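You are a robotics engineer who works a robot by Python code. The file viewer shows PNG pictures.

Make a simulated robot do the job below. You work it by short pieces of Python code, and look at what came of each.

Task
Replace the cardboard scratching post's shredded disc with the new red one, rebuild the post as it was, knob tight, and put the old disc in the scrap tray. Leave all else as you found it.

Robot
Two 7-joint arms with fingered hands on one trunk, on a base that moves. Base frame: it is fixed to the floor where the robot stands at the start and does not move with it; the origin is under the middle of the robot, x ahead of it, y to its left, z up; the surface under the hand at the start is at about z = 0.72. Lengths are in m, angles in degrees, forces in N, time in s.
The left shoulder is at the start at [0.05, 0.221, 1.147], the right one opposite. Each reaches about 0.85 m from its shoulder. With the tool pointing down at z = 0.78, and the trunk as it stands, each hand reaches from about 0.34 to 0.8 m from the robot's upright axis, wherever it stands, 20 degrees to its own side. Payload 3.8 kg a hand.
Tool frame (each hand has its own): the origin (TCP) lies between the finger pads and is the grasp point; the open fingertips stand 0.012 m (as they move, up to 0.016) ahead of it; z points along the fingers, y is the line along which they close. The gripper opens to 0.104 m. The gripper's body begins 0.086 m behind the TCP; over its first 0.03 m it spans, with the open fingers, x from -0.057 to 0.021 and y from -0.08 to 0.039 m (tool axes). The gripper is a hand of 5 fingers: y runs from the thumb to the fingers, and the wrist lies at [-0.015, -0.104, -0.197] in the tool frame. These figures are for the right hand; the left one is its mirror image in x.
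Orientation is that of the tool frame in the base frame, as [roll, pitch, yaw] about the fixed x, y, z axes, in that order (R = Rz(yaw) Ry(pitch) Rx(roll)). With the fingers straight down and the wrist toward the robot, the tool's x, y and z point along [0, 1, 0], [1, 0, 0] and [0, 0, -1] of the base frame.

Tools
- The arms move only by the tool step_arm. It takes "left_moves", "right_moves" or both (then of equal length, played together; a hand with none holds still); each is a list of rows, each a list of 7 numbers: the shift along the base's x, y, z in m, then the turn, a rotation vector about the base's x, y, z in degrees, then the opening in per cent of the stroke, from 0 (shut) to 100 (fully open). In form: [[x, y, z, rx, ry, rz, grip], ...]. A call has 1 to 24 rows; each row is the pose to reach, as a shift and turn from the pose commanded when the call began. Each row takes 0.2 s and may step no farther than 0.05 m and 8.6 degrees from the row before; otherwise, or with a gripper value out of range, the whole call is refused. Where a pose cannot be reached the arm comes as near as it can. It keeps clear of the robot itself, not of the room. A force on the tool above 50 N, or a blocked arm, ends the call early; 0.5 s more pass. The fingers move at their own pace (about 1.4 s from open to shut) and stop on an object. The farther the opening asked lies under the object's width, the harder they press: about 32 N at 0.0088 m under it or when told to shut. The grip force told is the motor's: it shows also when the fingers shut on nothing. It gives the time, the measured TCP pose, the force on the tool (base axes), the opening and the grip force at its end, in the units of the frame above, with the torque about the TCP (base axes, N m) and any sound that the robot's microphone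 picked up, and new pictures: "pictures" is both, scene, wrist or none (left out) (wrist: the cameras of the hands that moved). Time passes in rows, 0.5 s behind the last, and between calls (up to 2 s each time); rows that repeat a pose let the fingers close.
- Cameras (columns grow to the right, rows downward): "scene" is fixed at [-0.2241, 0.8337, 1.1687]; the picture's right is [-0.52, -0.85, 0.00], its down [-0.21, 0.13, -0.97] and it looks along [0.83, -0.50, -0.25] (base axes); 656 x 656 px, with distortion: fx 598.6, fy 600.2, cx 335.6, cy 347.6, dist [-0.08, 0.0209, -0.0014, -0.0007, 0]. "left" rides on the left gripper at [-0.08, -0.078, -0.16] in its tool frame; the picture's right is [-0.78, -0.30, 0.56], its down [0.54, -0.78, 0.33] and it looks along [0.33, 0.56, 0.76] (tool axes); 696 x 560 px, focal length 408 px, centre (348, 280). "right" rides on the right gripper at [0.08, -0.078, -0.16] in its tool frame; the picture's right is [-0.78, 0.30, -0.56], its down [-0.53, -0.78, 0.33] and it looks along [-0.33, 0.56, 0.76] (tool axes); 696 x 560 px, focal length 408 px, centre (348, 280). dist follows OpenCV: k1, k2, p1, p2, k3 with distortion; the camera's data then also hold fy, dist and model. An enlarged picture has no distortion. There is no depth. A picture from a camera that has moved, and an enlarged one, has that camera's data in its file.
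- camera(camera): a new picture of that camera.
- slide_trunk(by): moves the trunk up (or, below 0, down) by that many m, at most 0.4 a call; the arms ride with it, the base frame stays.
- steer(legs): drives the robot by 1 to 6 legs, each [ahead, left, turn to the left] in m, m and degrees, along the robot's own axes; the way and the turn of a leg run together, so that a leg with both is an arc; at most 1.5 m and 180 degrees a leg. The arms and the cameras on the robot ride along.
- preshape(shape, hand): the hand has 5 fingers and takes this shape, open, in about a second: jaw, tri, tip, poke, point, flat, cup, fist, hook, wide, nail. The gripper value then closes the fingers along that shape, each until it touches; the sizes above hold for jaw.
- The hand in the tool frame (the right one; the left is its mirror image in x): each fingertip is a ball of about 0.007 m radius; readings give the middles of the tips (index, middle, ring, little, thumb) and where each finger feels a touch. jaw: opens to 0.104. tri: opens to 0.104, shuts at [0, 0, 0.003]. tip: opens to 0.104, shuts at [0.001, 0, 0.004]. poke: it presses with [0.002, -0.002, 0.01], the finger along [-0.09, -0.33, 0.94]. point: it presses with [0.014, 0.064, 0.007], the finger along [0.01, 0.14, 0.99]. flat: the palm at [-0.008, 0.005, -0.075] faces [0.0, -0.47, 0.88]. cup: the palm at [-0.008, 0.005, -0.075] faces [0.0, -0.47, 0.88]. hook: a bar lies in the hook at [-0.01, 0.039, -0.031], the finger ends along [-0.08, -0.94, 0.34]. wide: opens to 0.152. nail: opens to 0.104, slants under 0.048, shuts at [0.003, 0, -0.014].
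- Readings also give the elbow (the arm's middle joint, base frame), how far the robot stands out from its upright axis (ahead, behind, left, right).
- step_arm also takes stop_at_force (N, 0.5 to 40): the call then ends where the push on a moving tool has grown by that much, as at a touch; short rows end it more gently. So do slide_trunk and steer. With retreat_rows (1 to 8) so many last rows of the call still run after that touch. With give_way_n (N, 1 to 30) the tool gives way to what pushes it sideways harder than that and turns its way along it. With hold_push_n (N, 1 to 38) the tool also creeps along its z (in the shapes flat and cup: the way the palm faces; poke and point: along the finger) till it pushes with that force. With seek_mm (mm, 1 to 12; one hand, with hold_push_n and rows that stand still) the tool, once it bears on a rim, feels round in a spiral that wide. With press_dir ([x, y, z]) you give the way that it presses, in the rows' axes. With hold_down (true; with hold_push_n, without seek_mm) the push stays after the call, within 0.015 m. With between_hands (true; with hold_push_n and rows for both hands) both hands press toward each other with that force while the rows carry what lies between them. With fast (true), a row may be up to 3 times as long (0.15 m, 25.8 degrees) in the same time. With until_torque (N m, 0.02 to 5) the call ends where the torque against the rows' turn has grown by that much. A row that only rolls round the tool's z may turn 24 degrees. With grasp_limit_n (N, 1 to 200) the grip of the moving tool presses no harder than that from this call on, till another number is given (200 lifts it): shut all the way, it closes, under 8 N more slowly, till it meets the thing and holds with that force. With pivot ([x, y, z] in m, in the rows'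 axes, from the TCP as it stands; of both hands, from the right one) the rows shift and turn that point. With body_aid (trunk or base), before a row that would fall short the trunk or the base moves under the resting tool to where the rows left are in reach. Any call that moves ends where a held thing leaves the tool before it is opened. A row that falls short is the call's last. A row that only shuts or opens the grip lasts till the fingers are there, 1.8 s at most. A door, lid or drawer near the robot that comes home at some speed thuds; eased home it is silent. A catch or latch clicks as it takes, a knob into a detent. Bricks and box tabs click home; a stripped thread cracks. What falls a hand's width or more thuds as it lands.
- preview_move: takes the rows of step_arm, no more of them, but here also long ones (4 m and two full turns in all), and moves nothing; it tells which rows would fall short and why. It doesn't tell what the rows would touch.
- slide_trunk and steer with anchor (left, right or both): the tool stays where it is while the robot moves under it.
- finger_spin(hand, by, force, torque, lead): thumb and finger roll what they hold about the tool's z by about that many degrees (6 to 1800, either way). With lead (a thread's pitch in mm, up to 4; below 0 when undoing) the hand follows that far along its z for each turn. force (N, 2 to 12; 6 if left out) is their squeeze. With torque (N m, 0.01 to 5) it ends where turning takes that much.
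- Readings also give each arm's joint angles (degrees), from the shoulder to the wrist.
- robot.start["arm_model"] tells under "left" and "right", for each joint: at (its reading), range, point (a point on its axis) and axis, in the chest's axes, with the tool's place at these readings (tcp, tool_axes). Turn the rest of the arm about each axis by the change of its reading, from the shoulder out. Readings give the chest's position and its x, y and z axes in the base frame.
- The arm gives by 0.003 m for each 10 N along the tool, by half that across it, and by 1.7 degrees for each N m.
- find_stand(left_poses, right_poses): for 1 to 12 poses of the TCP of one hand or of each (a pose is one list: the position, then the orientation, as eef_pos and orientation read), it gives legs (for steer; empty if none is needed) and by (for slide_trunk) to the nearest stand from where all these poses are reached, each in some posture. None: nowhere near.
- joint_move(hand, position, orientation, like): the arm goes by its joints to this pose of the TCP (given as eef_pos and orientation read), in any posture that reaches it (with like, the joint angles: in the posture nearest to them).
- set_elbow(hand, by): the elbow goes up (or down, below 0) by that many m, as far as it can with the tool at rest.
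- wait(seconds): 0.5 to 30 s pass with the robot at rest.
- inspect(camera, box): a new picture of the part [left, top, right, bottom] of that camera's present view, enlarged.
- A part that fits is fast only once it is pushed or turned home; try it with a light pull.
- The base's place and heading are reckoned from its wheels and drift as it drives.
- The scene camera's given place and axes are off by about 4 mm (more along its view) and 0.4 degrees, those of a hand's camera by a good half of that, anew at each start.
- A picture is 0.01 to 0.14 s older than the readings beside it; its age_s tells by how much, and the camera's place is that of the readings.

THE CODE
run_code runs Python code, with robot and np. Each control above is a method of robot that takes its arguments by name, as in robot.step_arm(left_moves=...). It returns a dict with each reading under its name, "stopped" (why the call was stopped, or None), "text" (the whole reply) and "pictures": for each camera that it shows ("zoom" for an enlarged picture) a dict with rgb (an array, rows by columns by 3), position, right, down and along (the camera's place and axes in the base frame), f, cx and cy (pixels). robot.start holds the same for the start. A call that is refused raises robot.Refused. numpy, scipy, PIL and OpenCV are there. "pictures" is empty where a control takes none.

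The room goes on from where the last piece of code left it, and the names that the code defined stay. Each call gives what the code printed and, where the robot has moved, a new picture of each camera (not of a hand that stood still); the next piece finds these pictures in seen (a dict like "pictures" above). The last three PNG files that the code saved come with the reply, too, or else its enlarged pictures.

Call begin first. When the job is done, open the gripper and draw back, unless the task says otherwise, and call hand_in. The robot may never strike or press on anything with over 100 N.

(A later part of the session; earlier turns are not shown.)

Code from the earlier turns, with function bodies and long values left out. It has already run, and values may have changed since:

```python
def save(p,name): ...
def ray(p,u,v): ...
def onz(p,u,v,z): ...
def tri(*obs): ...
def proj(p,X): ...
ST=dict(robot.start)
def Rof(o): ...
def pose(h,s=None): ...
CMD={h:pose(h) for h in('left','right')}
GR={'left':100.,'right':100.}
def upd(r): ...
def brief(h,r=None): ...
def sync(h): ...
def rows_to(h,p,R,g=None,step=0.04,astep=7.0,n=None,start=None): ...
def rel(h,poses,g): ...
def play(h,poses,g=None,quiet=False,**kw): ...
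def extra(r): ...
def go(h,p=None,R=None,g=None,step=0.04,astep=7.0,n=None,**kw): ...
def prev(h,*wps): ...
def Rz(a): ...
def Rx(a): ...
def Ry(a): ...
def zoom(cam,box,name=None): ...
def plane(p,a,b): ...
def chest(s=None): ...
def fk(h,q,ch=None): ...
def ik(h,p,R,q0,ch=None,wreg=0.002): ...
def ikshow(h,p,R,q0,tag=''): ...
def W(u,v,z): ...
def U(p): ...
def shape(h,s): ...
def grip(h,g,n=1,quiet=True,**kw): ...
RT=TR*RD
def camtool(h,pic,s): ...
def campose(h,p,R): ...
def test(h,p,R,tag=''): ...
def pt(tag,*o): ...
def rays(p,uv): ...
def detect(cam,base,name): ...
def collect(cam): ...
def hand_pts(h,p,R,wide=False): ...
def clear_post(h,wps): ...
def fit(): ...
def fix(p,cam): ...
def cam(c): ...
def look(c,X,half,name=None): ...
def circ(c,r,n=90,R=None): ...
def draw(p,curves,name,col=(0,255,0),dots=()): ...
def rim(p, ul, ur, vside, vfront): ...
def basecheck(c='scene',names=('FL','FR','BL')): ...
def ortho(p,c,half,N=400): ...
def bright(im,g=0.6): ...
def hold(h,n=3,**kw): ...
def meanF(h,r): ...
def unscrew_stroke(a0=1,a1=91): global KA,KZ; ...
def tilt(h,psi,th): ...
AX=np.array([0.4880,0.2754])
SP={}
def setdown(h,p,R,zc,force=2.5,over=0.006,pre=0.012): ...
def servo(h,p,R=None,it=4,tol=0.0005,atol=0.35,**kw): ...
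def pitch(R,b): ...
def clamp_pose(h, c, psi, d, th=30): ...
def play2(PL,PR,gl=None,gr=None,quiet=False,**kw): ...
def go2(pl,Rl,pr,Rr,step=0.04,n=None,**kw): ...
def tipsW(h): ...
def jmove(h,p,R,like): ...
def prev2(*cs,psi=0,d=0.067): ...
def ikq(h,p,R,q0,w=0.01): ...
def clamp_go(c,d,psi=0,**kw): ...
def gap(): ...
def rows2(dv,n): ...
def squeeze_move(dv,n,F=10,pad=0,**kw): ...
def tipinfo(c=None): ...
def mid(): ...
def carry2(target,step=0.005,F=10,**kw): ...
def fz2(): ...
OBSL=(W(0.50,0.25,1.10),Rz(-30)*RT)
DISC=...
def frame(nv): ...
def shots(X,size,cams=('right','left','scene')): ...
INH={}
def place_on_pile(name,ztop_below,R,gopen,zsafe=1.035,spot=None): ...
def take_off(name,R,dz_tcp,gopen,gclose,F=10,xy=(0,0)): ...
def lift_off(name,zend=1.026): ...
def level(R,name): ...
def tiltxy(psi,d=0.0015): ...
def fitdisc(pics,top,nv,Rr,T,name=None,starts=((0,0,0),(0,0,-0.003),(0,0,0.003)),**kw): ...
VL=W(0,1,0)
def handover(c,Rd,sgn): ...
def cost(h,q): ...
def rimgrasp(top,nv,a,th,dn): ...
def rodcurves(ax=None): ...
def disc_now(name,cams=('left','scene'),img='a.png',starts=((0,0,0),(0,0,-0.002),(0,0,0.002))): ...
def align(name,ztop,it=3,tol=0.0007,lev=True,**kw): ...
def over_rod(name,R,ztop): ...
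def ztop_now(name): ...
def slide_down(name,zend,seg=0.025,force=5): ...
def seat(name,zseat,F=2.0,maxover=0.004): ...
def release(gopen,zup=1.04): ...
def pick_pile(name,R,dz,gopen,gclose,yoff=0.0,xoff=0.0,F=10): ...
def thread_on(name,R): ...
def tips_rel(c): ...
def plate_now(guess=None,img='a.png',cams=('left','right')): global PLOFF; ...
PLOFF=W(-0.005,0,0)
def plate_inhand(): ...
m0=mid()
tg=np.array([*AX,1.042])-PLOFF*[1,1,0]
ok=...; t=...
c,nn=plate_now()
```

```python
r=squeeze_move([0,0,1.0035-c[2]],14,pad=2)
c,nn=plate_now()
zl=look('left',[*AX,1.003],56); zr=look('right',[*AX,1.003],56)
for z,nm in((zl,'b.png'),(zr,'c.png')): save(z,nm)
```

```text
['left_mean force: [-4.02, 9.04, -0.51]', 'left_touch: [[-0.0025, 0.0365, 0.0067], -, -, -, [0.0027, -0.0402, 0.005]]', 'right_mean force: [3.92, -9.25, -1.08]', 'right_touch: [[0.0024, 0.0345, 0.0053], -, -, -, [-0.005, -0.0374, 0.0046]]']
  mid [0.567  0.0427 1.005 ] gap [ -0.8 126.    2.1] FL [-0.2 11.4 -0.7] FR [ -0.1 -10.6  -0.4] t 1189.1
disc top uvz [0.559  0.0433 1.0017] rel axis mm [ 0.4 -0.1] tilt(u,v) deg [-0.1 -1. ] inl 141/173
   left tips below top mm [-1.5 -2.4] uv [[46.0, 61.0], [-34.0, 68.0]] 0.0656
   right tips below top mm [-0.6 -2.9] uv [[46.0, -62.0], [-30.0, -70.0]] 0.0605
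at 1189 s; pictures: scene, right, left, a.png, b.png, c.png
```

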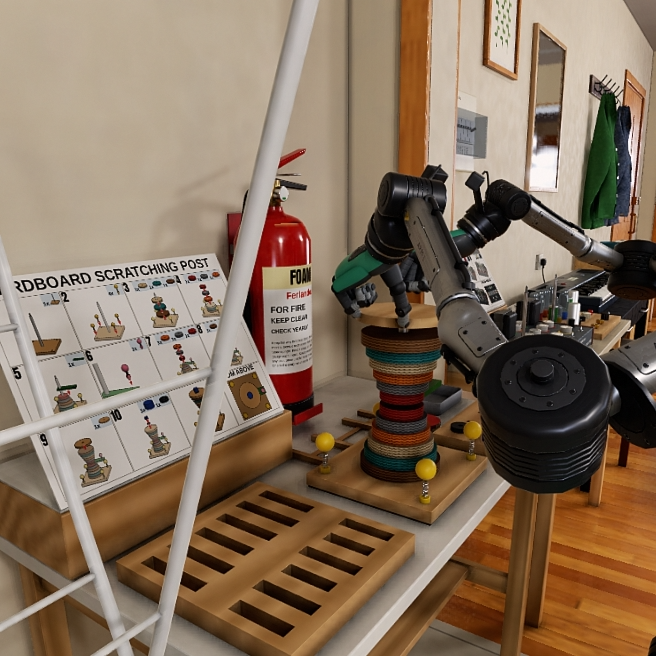

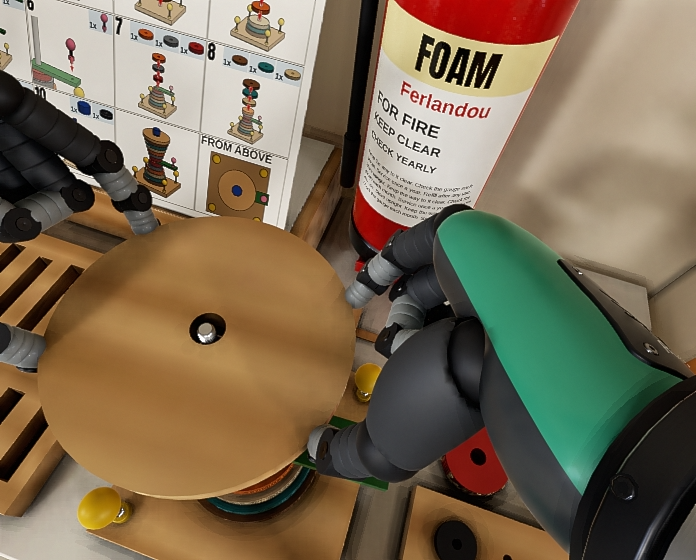

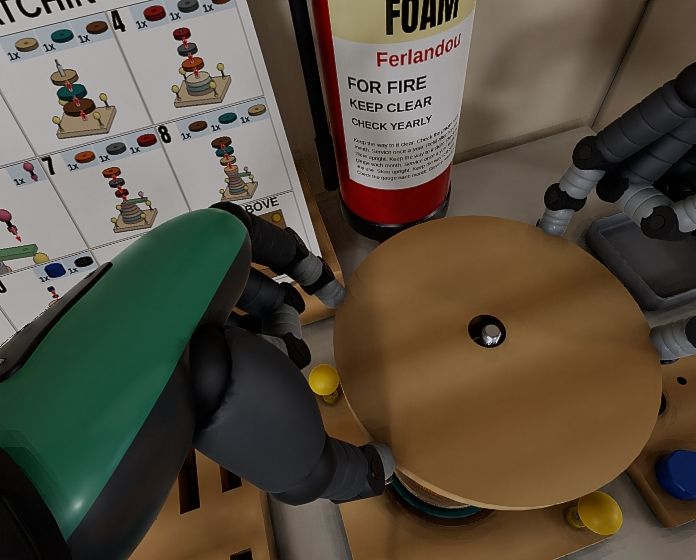

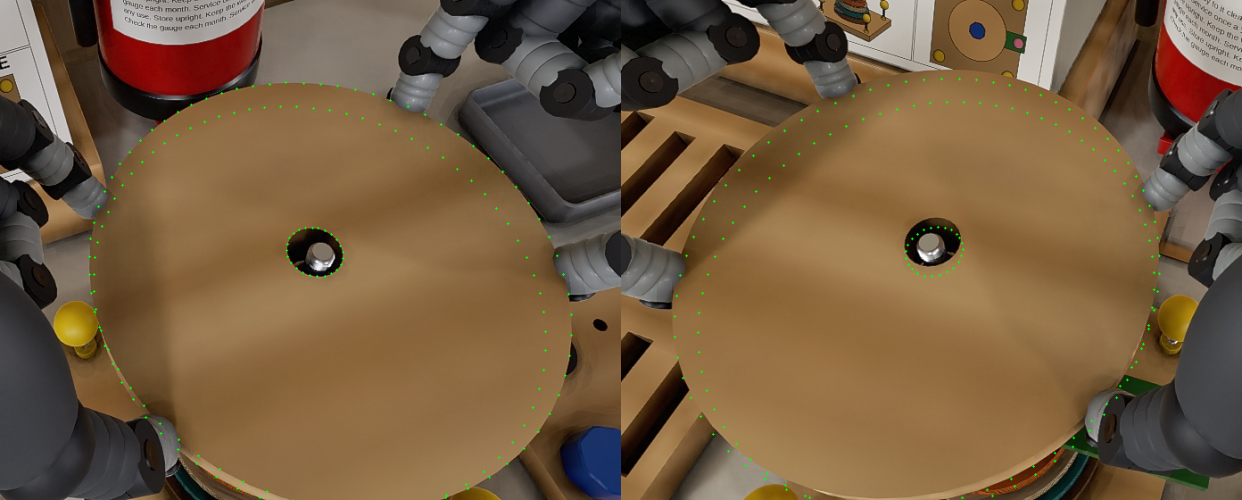

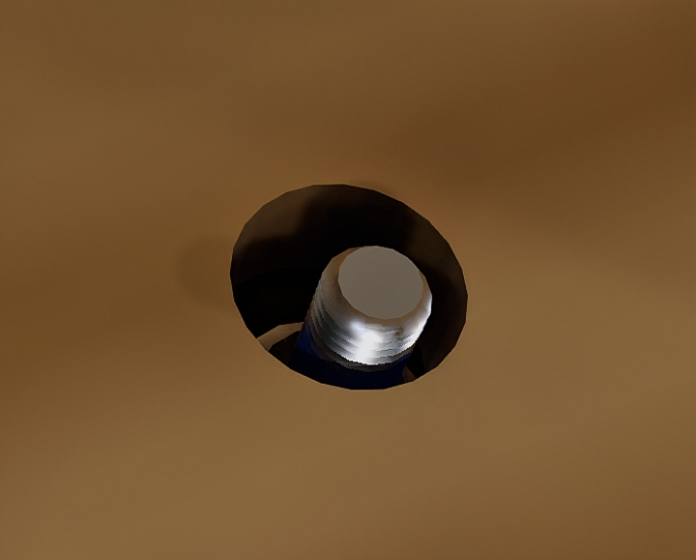

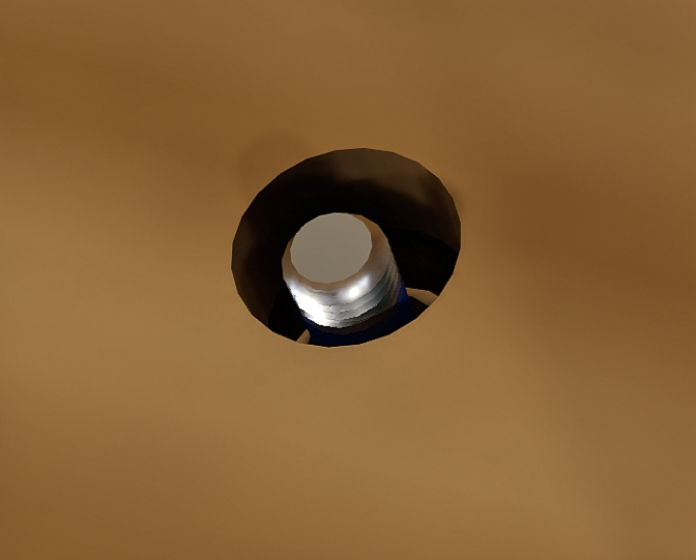

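```python
import inspect as _ins
print(mid(), gap())
```

```text
[0.4958 0.2783 1.005 ] [ -0.8 126.    2.1]
at 1189 s; pictures: none, as the robot has not moved
```

```python
print(fz2())
r=squeeze_move(W(-0.001,-0.0005,0)-W(0,0,0)+np.array([0,0,-0.007]),7,pad=1)
print(fz2(), mid())
X=np.array([AX[0],AX[1],1.0])
a=look('left',X,80,'a.png'); b=look('right',X,80,'b.png'); c=look('scene',X,70,'c.png')
```

```text
(-0.72, -1.36)
['left_touch: [[-0.0024, 0.0364, 0.0062], -, -, -, [0.0034, -0.0393, 0.0048]]', 'right_touch: [[0.0019, 0.0328, 0.005], -, -, -, [-0.0036, -0.0377, 0.0049]]']
  mid [0.5659 0.0426 0.9983] gap [ -2.2 125.4   2.2] FL [-0.   9.2 -0.6] FR [-0.7 -9.6 -0.7] t 1191.9
(-0.42, -0.58) [0.4949 0.2778 0.9983]
at 1193 s; pictures: scene, right, left, a.png, b.png, c.png
```

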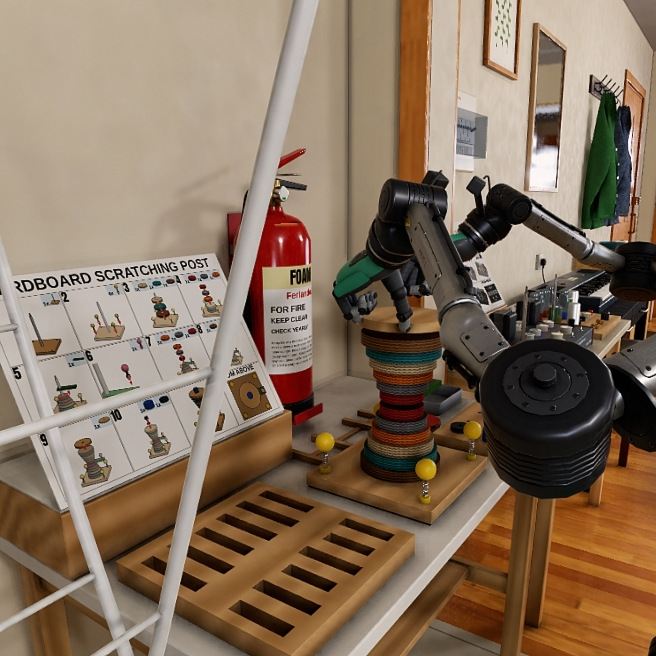

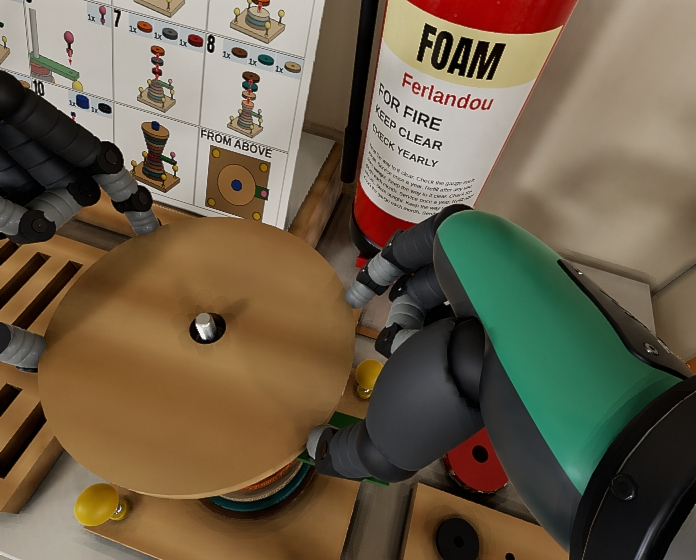

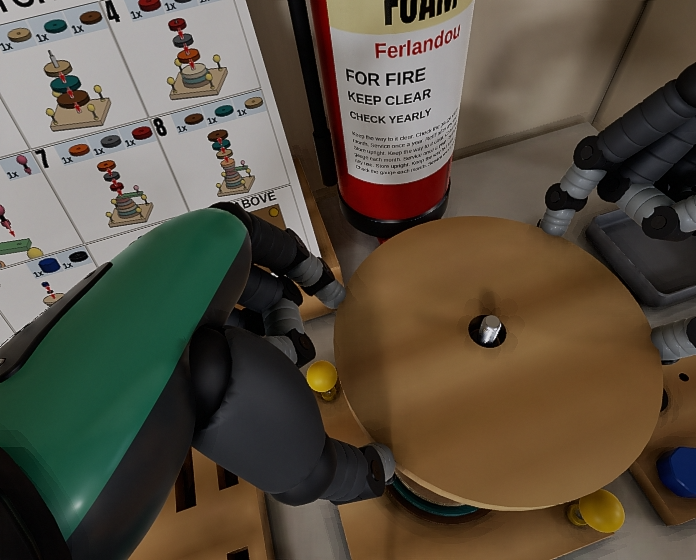

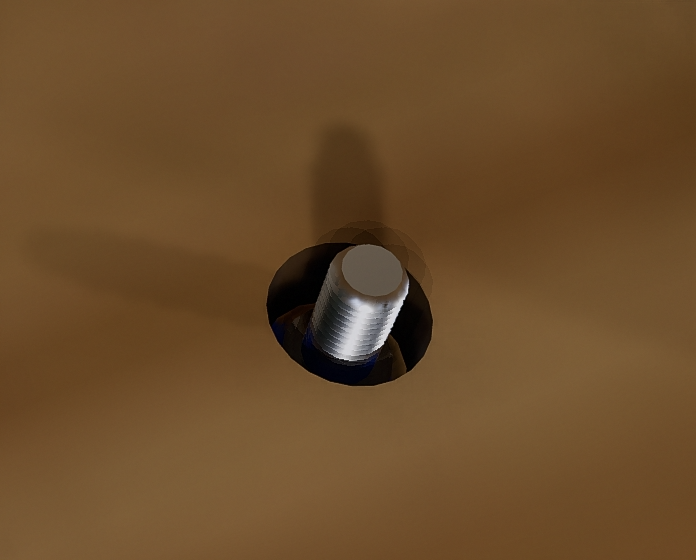

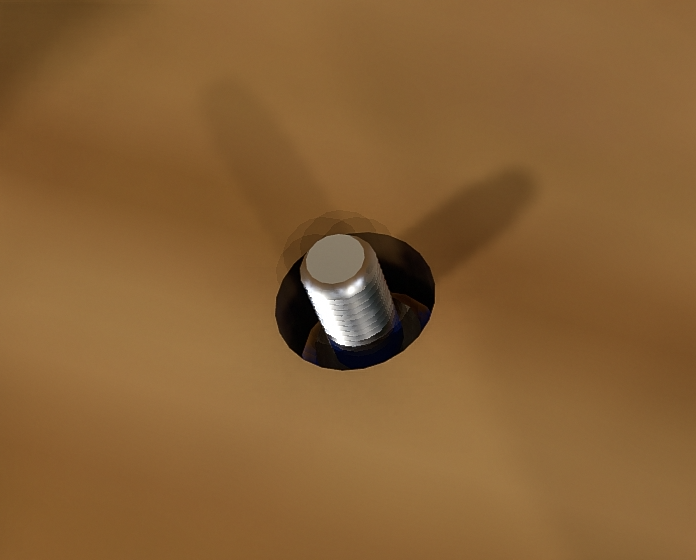

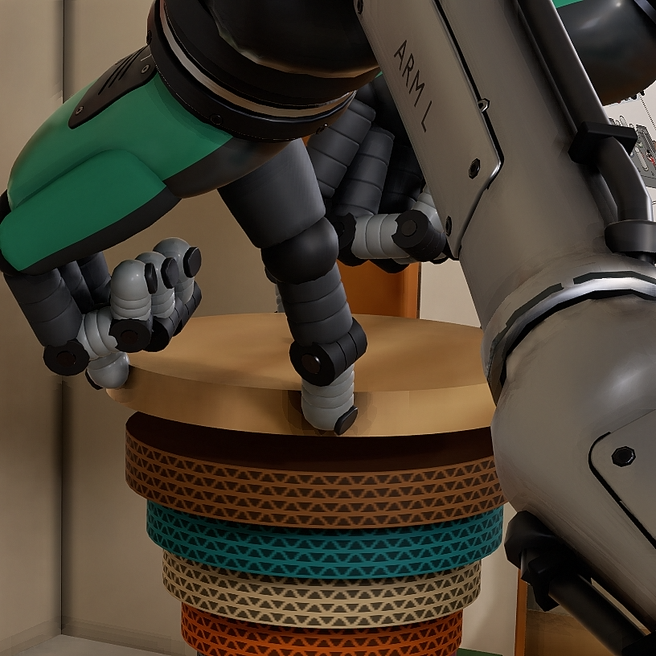

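```python
r=squeeze_move([0,0,-0.007],7,pad=1); print(fz2(), mid())
r=squeeze_move([0,0,-0.003],3,pad=1); print(fz2(), mid())
c=look('scene',X,70,'c.png');a=look('left',X,80,'a.png'); b=look('right',X,80,'b.png')
```

```text
['left_touch: [[-0.0019, 0.0361, 0.006], -, -, -, [0.0036, -0.0392, 0.0056]]', 'right_touch: [[0.0016, 0.0329, 0.0052], -, -, -, [-0.0041, -0.037, 0.0045]]']
  mid [0.5652 0.041  0.9897] gap [ -1.3 125.9   2.3] FL [0.6 9.  0.6] FR [ -0.6 -10.4  -0.7] t 1194.7
(-0.4, -0.22) [0.4949 0.2761 0.9897]
['left_touch: [[-0.0017, 0.0364, 0.0066], -, -, -, [0.0027, -0.0387, 0.0051]]', 'right_touch: [[0.0019, 0.0332, 0.0062], -, -, -, [-0.0042, -0.0369, 0.0056]]']
  mid [0.5662 0.0417 0.9869] gap [ -0.  126.2   1.6] FL [0.2 9.2 0.1] FR [-0.9 -9.2 -2. ] t 1196.6
(-0.32, -0.57) [0.4955 0.2771 0.9869]
at 1197 s; pictures: scene, right, left, c.png, a.png, b.png
```

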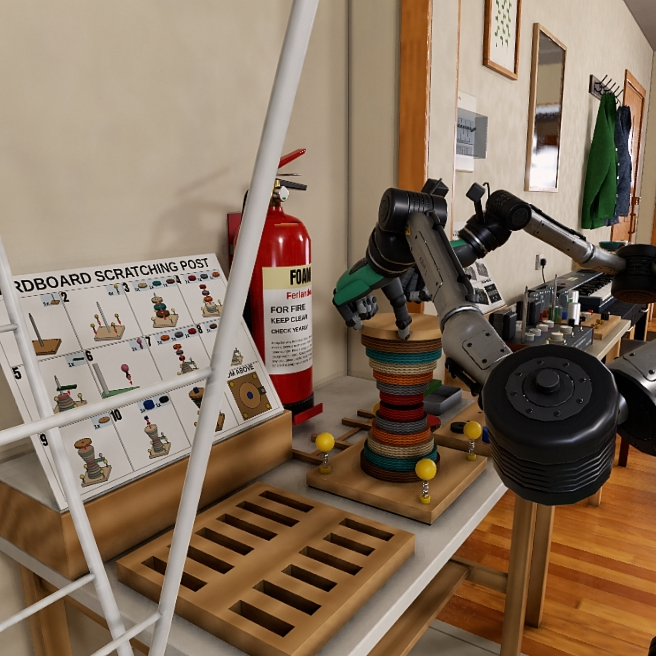

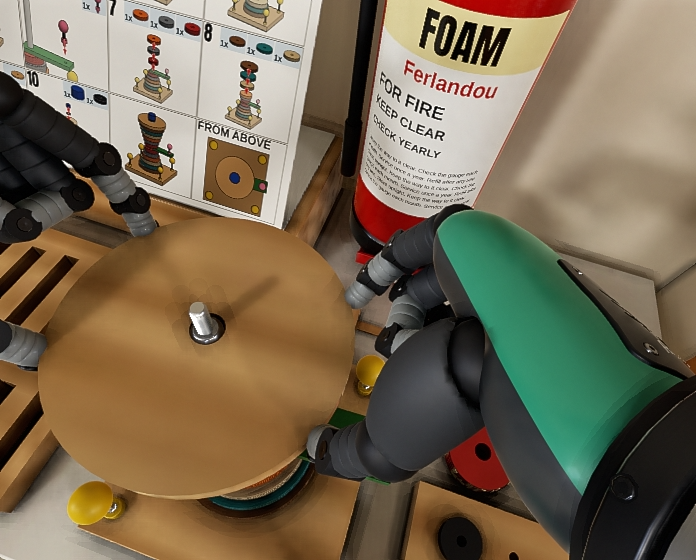

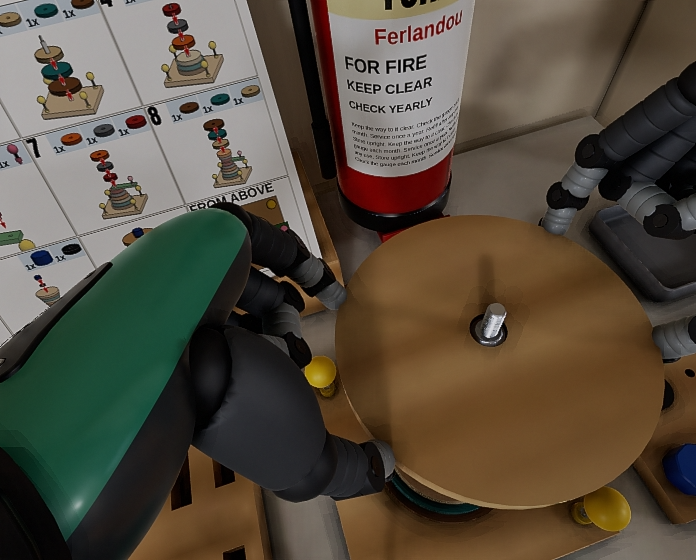

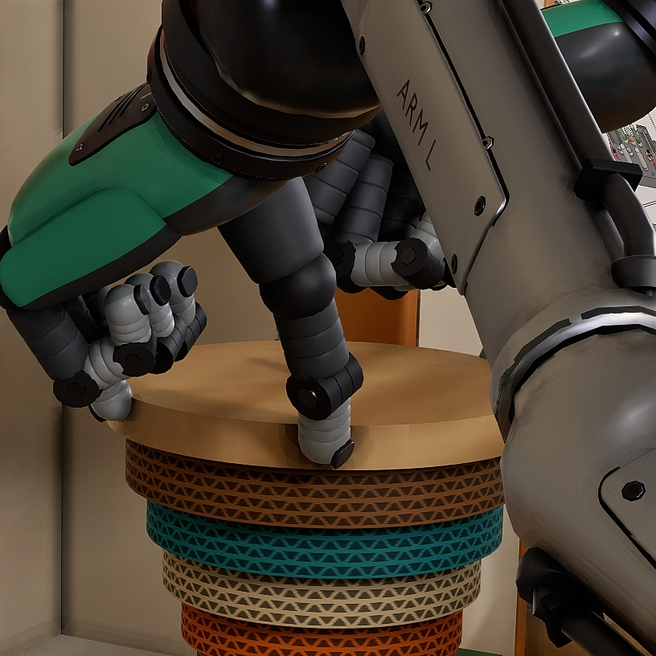

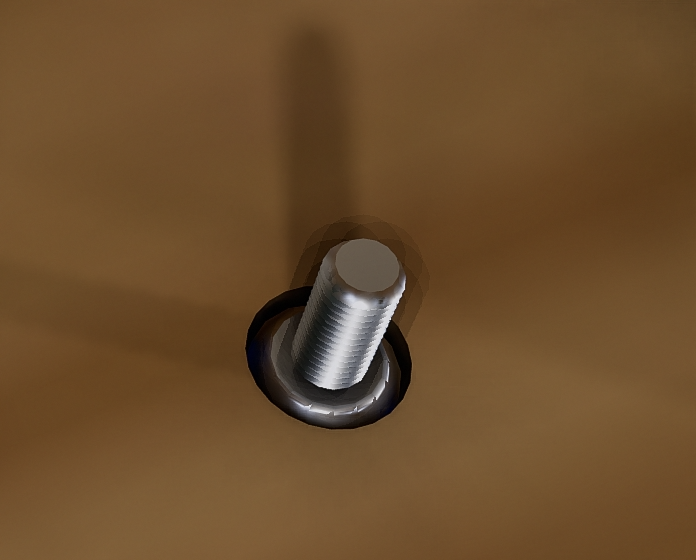

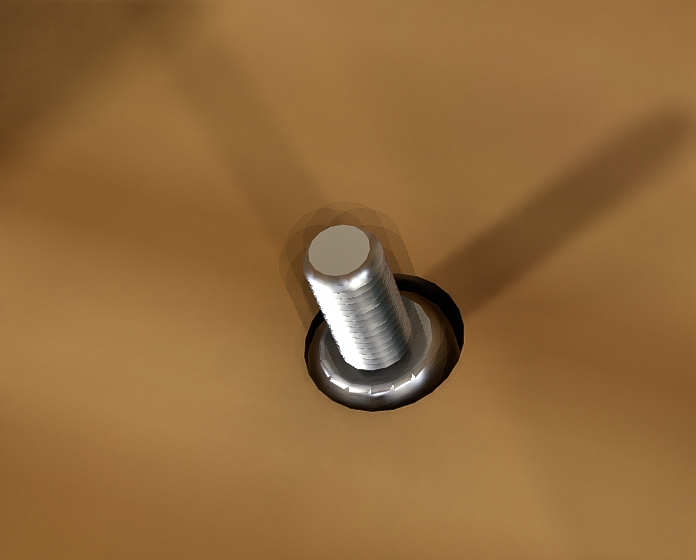

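```python
r=squeeze_move([0,0,-0.0025],3,pad=1); print(fz2(), mid())
c=look('scene',X,70,'c.png');a=look('left',X,80,'a.png'); b=look('right',X,80,'b.png')
for h in('left','right'): print(h,U(CMD[h][0]),U(pose(h)[0]))
```

```text
['left_touch: [[-0.0023, 0.0358, 0.006], -, -, -, [0.0024, -0.0378, 0.0052]]', 'right_touch: [[0.002, 0.0325, 0.0055], -, -, -, [-0.0039, -0.0368, 0.0051]]']
  mid [0.5663 0.0411 0.9861] gap [ -1.3 126.2  -0.4] FL [-0.4 11.4  0.8] FR [ -0.6 -10.5  -0.1] t 1198.4
(0.48, 0.55) [0.4958 0.2766 0.9861]
left [0.5656 0.1042 0.9859] [0.5656 0.1042 0.9859]
right [ 0.5669 -0.022   0.9863] [ 0.5668 -0.0219  0.9863]
at 1199 s; pictures: scene, c.png, a.png, b.png
```

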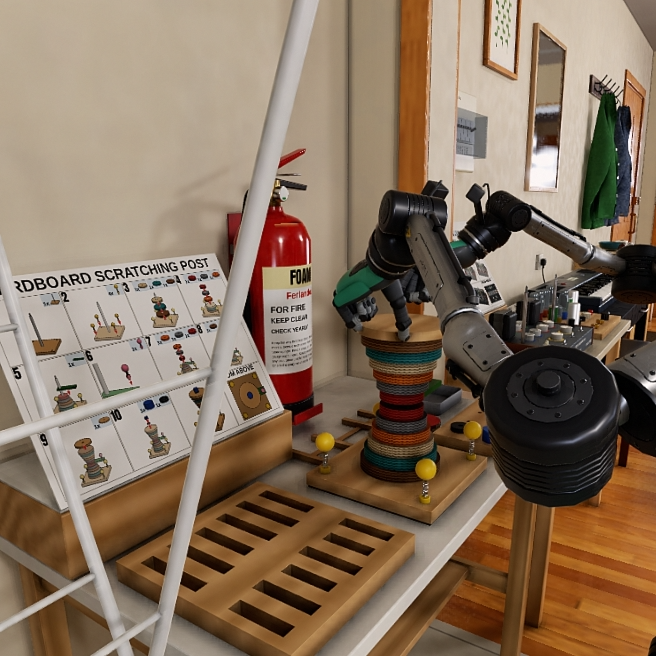

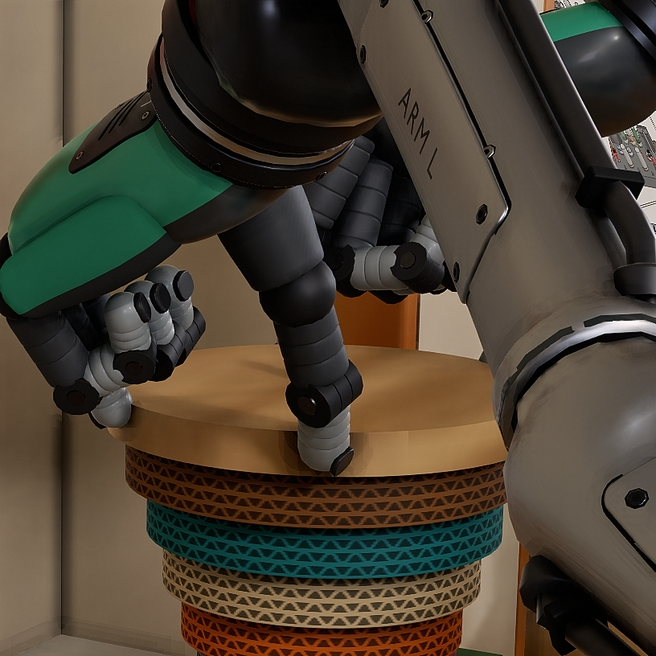

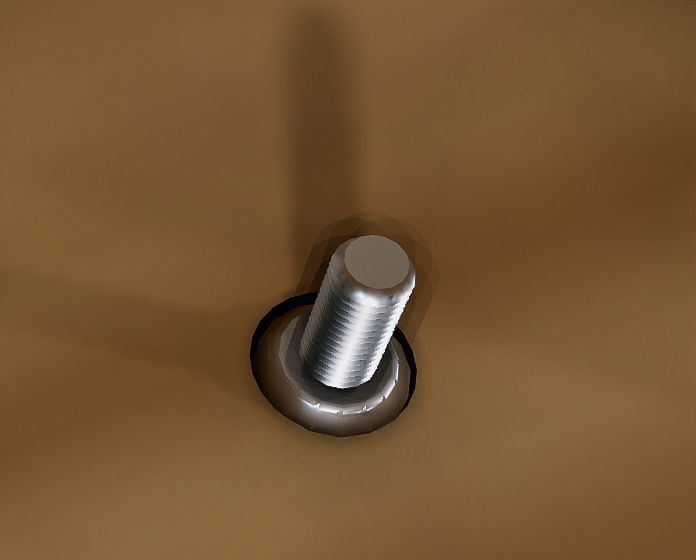

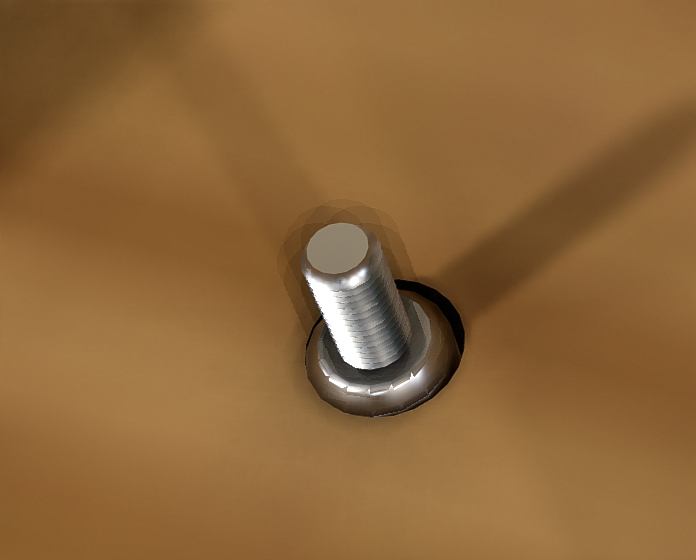

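```python
dv=W(0,0.022,0)-W(0,0,0)
rl=[[*(dv*k/8),0,0,0,GR['left']] for k in range(1,9)]
rr=[[*(-dv*k/8),0,0,0,GR['right']] for k in range(1,9)]
r=upd(robot.step_arm(left_moves=rl,right_moves=rr)); sync('left'); sync('right')
print(extra(r), gap(), r['left_wrist_force'], r['right_wrist_force'])
c=look('scene',X,70,'c.png')
```

```text
["left joints allow a turn about the tool's z of: [150.0, -150.0]", "right joints allow a turn about the tool's z of: [140.0, -160.0]", 'stopped in row 7 (left hand): the held thing left the tool; the commanded pose is now the measured one'] [ -3.3 147.2   0.4] [0.2, 0.3, -0.2] [-0.3, -0.1, 0.1]
at 1201 s; pictures: scene, right, left, c.png
```

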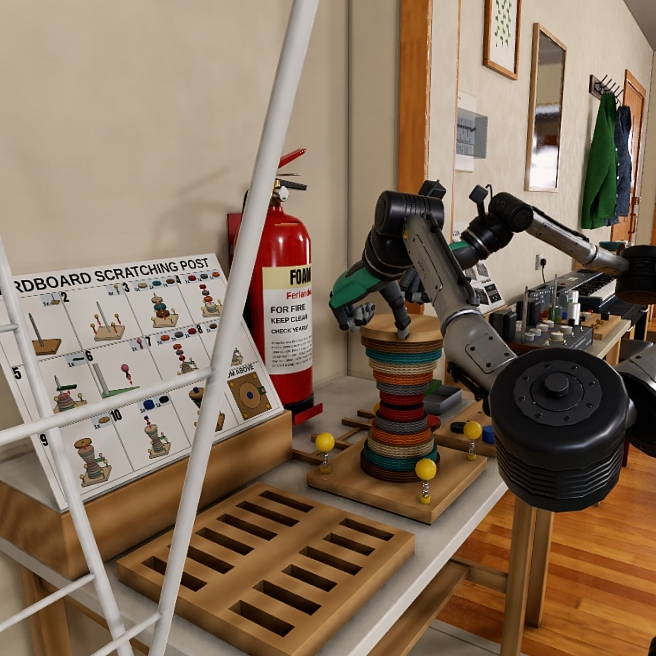

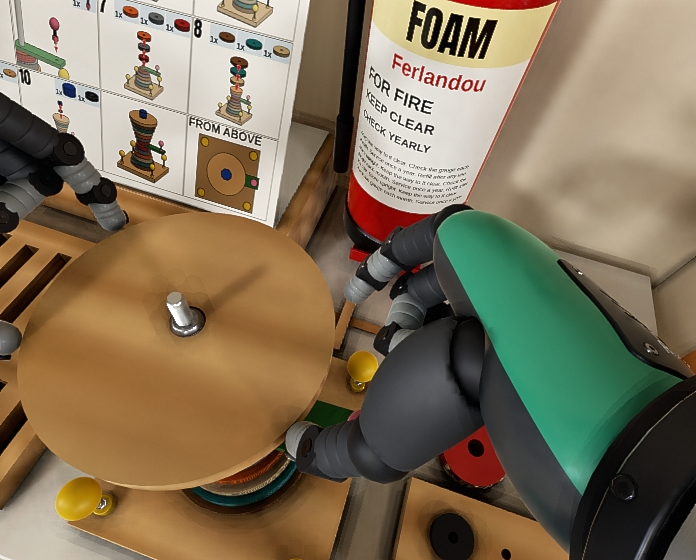

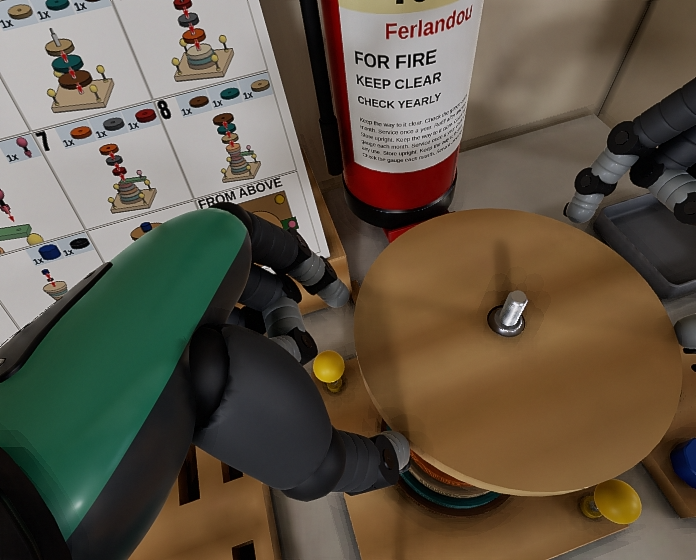

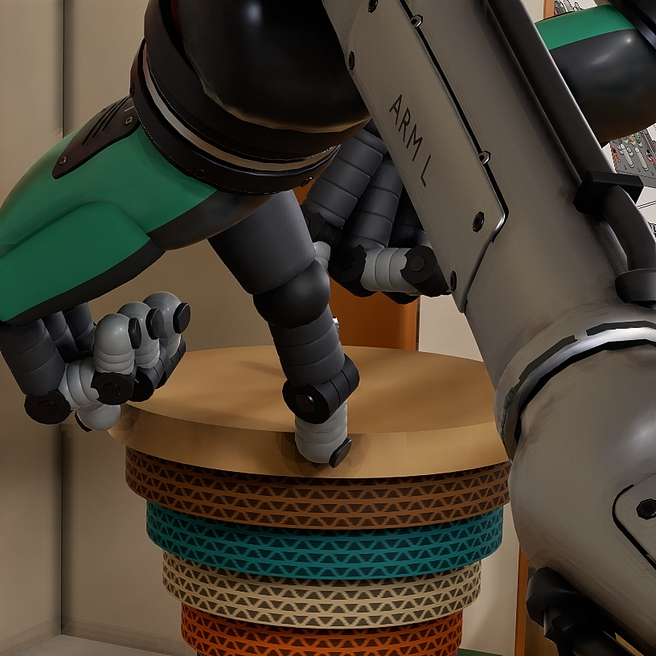

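```python
pl,Rl=pose('left'); pr,Rr=pose('right')
r=go2(pl+VL*0.015,None,pr-VL*0.015,None,n=4,quiet=True); print(extra(r))
r=go2(pl+VL*0.04+[0,0,0.07],None,pr-VL*0.04+[0,0,0.07],None,n=6,quiet=True); print(extra(r))
print(OBSL, ST['left_joint angles'], ST['right_joint angles'], U(ST['left_elbow']))
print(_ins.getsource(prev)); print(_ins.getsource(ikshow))
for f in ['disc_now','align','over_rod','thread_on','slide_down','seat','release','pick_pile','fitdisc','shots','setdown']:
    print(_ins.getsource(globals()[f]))
print(DISC, INH.keys(), {k:v for k,v in SP.items()})
```

```text
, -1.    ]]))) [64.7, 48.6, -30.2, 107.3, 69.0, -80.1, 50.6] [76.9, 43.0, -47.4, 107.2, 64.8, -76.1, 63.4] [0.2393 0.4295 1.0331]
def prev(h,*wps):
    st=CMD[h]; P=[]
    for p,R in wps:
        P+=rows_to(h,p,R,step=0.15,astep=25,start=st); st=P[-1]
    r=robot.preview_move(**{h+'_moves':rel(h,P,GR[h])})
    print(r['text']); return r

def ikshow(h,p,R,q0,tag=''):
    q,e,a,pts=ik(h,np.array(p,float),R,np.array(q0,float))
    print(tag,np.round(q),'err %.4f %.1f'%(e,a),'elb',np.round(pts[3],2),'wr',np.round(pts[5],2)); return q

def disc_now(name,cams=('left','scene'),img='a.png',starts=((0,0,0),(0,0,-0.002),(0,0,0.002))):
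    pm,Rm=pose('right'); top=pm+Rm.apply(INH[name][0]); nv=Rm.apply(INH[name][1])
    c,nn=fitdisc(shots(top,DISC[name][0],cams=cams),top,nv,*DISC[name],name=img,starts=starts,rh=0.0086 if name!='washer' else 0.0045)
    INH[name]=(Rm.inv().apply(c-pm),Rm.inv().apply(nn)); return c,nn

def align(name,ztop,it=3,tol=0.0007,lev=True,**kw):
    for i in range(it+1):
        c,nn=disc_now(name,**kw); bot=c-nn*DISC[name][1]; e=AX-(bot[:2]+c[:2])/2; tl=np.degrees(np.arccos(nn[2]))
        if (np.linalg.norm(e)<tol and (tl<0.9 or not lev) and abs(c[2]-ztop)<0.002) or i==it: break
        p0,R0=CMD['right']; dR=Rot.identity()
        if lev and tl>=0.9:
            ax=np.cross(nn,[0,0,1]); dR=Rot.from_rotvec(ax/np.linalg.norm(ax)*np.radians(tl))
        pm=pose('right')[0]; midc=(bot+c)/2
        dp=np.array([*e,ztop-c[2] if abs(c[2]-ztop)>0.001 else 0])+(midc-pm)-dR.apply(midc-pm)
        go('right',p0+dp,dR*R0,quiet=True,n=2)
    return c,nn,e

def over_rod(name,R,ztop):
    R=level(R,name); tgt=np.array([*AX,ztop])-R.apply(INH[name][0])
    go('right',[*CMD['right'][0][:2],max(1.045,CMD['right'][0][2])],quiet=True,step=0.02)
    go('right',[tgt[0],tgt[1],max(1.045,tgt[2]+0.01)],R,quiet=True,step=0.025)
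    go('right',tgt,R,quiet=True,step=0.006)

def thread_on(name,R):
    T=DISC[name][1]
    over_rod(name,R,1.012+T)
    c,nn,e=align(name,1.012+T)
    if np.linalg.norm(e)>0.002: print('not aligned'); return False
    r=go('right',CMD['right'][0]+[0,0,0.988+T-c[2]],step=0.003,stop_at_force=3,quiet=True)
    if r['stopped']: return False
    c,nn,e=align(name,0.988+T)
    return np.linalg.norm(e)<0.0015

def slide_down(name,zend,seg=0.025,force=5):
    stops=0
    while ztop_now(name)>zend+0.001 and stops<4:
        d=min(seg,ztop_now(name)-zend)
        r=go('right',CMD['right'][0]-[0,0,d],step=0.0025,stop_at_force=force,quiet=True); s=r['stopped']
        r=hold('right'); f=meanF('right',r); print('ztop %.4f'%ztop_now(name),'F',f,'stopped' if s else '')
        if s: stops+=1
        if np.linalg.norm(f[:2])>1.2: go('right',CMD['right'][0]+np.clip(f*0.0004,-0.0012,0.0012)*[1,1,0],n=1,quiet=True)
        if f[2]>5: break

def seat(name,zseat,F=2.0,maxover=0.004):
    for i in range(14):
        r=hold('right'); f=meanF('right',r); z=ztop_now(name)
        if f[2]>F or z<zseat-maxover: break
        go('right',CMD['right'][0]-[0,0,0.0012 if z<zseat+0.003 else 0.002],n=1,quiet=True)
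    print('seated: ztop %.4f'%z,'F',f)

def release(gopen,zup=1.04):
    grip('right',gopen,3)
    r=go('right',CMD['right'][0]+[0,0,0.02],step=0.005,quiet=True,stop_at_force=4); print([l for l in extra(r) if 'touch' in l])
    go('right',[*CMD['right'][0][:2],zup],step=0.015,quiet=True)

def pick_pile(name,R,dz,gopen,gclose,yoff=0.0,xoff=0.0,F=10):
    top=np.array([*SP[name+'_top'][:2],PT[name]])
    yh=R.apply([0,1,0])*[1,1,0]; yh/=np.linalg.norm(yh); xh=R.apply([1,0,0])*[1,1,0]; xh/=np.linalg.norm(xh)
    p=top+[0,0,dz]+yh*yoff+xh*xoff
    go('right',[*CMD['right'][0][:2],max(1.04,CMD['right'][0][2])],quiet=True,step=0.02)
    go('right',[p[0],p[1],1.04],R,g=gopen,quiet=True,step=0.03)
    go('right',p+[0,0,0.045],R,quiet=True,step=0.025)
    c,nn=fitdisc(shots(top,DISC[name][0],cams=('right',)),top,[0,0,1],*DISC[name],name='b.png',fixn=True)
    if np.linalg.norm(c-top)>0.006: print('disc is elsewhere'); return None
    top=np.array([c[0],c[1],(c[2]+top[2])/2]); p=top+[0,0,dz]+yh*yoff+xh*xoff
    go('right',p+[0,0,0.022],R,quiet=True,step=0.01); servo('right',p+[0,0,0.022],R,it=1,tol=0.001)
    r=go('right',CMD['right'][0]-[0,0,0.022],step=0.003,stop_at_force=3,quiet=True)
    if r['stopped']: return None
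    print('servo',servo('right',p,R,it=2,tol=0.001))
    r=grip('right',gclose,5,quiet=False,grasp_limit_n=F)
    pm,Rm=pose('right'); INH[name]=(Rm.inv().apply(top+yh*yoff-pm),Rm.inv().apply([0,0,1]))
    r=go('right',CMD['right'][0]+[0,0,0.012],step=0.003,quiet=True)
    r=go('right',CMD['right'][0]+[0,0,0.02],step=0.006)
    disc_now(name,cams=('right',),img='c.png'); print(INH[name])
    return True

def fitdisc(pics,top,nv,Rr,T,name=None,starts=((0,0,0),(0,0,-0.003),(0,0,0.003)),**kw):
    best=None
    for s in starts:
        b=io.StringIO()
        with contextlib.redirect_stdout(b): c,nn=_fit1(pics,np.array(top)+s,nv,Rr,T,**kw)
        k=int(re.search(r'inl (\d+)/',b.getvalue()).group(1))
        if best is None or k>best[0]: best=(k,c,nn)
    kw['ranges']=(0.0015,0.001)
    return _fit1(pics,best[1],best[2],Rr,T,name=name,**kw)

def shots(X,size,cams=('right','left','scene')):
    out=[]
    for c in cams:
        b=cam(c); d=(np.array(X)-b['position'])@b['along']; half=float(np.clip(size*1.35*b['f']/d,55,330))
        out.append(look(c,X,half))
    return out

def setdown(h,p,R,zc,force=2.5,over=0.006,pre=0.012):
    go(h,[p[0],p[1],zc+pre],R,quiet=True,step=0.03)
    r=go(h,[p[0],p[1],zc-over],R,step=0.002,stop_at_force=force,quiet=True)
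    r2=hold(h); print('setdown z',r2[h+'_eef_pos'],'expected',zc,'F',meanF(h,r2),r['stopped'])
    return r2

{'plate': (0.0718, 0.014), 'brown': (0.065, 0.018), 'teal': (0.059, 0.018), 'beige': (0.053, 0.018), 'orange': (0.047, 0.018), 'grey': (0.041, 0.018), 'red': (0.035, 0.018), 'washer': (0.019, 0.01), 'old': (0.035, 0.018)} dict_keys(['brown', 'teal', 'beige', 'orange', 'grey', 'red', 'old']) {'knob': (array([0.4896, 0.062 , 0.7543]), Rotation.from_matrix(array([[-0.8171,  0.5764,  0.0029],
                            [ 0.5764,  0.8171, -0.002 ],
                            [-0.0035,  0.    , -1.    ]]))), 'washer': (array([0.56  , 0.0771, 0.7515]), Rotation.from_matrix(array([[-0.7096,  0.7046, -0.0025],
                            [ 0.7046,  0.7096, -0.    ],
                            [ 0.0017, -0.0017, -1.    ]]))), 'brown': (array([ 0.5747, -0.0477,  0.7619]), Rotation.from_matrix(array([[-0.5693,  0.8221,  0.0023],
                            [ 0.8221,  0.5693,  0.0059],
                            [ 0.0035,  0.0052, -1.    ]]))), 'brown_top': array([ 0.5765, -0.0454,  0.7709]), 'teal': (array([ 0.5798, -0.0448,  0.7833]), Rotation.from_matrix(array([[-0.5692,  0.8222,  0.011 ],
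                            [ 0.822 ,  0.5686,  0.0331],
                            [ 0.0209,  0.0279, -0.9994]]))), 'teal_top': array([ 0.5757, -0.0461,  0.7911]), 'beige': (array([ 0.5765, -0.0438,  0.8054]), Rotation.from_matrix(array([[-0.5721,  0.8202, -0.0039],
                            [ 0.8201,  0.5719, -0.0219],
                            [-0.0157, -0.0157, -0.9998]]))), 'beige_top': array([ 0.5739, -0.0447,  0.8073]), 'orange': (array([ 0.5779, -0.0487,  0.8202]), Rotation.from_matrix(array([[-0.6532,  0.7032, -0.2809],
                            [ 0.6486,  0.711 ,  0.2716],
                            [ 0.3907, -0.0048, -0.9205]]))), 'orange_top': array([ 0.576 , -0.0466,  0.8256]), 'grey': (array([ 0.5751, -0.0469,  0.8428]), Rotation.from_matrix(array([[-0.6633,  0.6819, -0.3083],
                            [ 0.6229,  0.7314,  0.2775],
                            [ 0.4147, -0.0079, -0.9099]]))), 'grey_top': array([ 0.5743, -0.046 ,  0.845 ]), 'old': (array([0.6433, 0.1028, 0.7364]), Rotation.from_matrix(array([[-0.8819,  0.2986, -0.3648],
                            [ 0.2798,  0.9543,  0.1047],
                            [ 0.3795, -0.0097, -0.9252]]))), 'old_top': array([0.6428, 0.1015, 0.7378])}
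at 1204 s; pictures: scene, right, left
```

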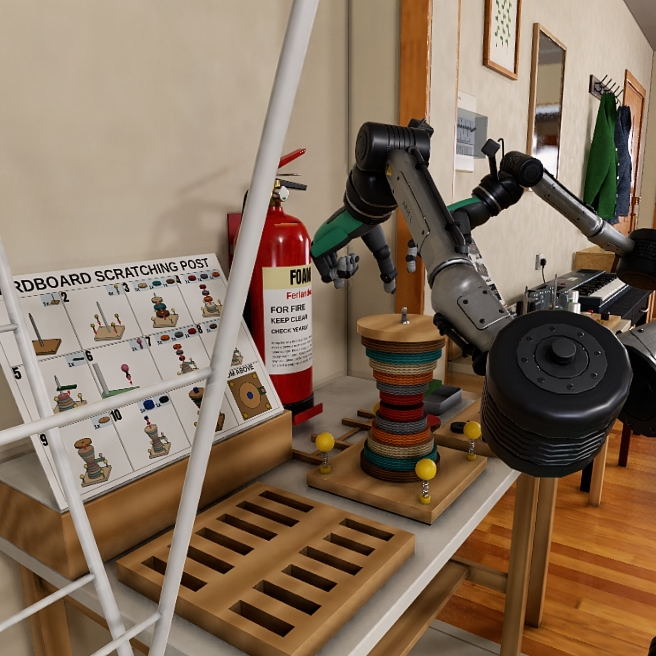

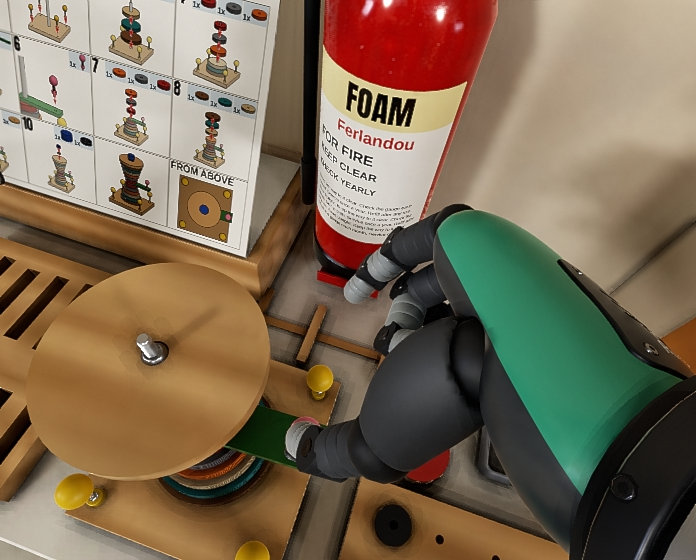

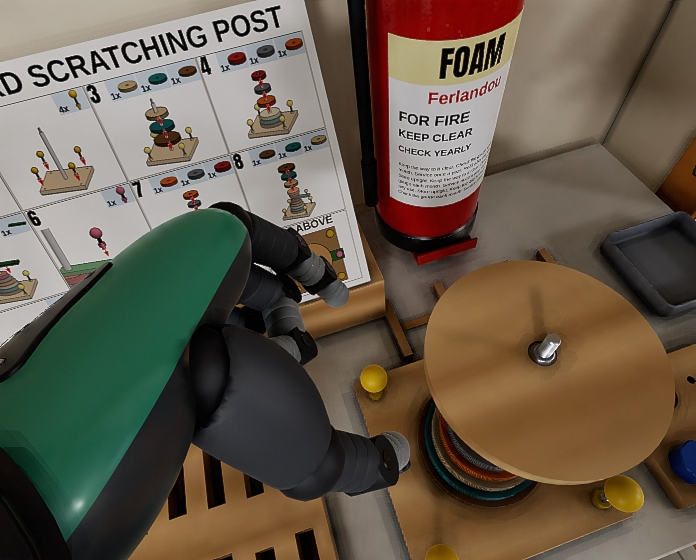

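```python
print(type(OBSL), U(OBSL[0]))
r=prev('left',OBSL)
Rw=Rz(20)*RT
r=prev('right',(W(0.54,-0.165,1.06),Rw),(W(0.54,-0.165,0.80),Rw))
```

```text
<class 'tuple'> [0.5  0.25 1.1 ]
every row is in reach
left fingertips at the last pose, as now bent (base frame): [[0.386, 0.434, 1.096], [0.344, 0.446, 1.148], [0.342, 0.462, 1.156], [0.342, 0.473, 1.163], [0.306, 0.44, 1.098]]
every row is in reach
right fingertips at the last pose, as now bent (base frame): [[0.587, 0.105, 0.795], [0.563, 0.067, 0.846], [0.572, 0.054, 0.855], [0.58, 0.045, 0.861], [0.53, 0.048, 0.796]]
at 1204 s; pictures: scene
```

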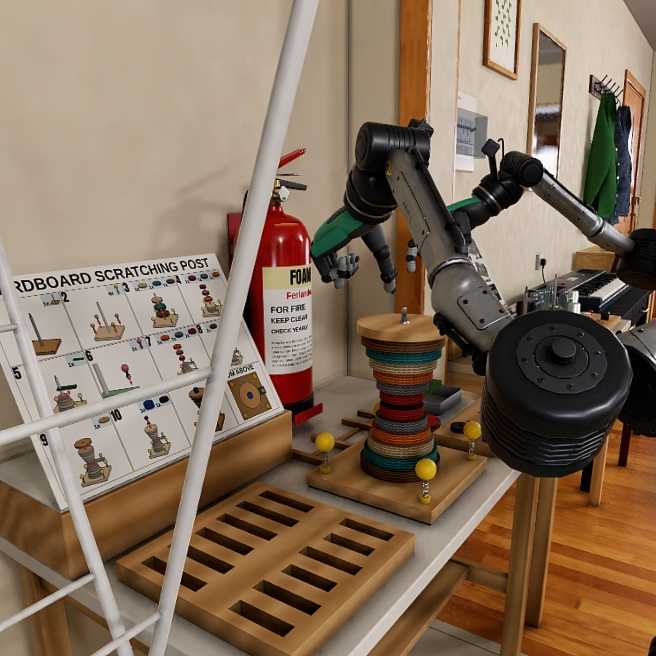

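```python
r=go('left',OBSL[0],OBSL[1],step=0.02,astep=5); print(ST['left_joint angles'],U(ST['left_elbow']))
r=go('right',W(0.54,-0.165,1.06),Rw,step=0.02,astep=5); print(ST['right_joint angles'],U(ST['right_elbow']))
shape('right','tri'); grip('right',55,3)
r=go('right',W(0.54,-0.165,0.83),Rw,step=0.02)
topw=np.array([*SP['washer'][0][:2],0.7497])
c,nn=fitdisc(shots(topw,0.03,cams=('right',)),topw,[0,0,1],*DISC['washer'],name='b.png',fixn=True,rh=0.0045)
print(U(c))
```

```text
left joints allow a turn about the tool's z of: [100.0, -160.0]
left t 1206.1 pos [0.3466, 0.4371, 1.0995] ori [-180.0, 0.0, 84.8] F [0.3, -0.2, 0.3] T [0.02, -0.02, -0.03] w 0.0667 gf 0.0 elb [0.0006, 0.5093, 1.0797] stop None
[73.4, 58.4, -27.6, 109.2, 81.3, -95.4, 9.7] [0.2158 0.4613 1.0797]
right joints allow a turn about the tool's z of: [150.0, -120.0]
right t 1208.0 pos [0.56, 0.0766, 1.0597] ori [179.8, 0.0, 135.0] F [-0.4, -1.2, 0.1] T [0.02, 0.0, 0.02] w 0.0633 gf 0.0 elb [0.4186, -0.286, 1.0972] stop None
[85.1, 50.8, -50.9, 108.9, 69.9, -87.5, 29.9] [ 0.2585 -0.4361  1.0972]
right joints allow a turn about the tool's z of: [140.0, -180.0]
right t 1213.4 pos [0.5582, 0.076, 0.8289] ori [179.9, 0.0, 134.8] F [-0.5, -0.4, 0.3] T [0.02, -0.01, 0.0] w 0.057 gf 0.0 elb [0.3781, -0.317, 1.0202] stop None
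disc top uvz [ 0.5394 -0.1663  0.746 ] rel axis mm [ -19.2 -209.6] tilt(u,v) deg [-0. -0.] inl 133/137
[ 0.5394 -0.1663  0.746 ]
at 1213 s; pictures: scene, right, left, b.png
```

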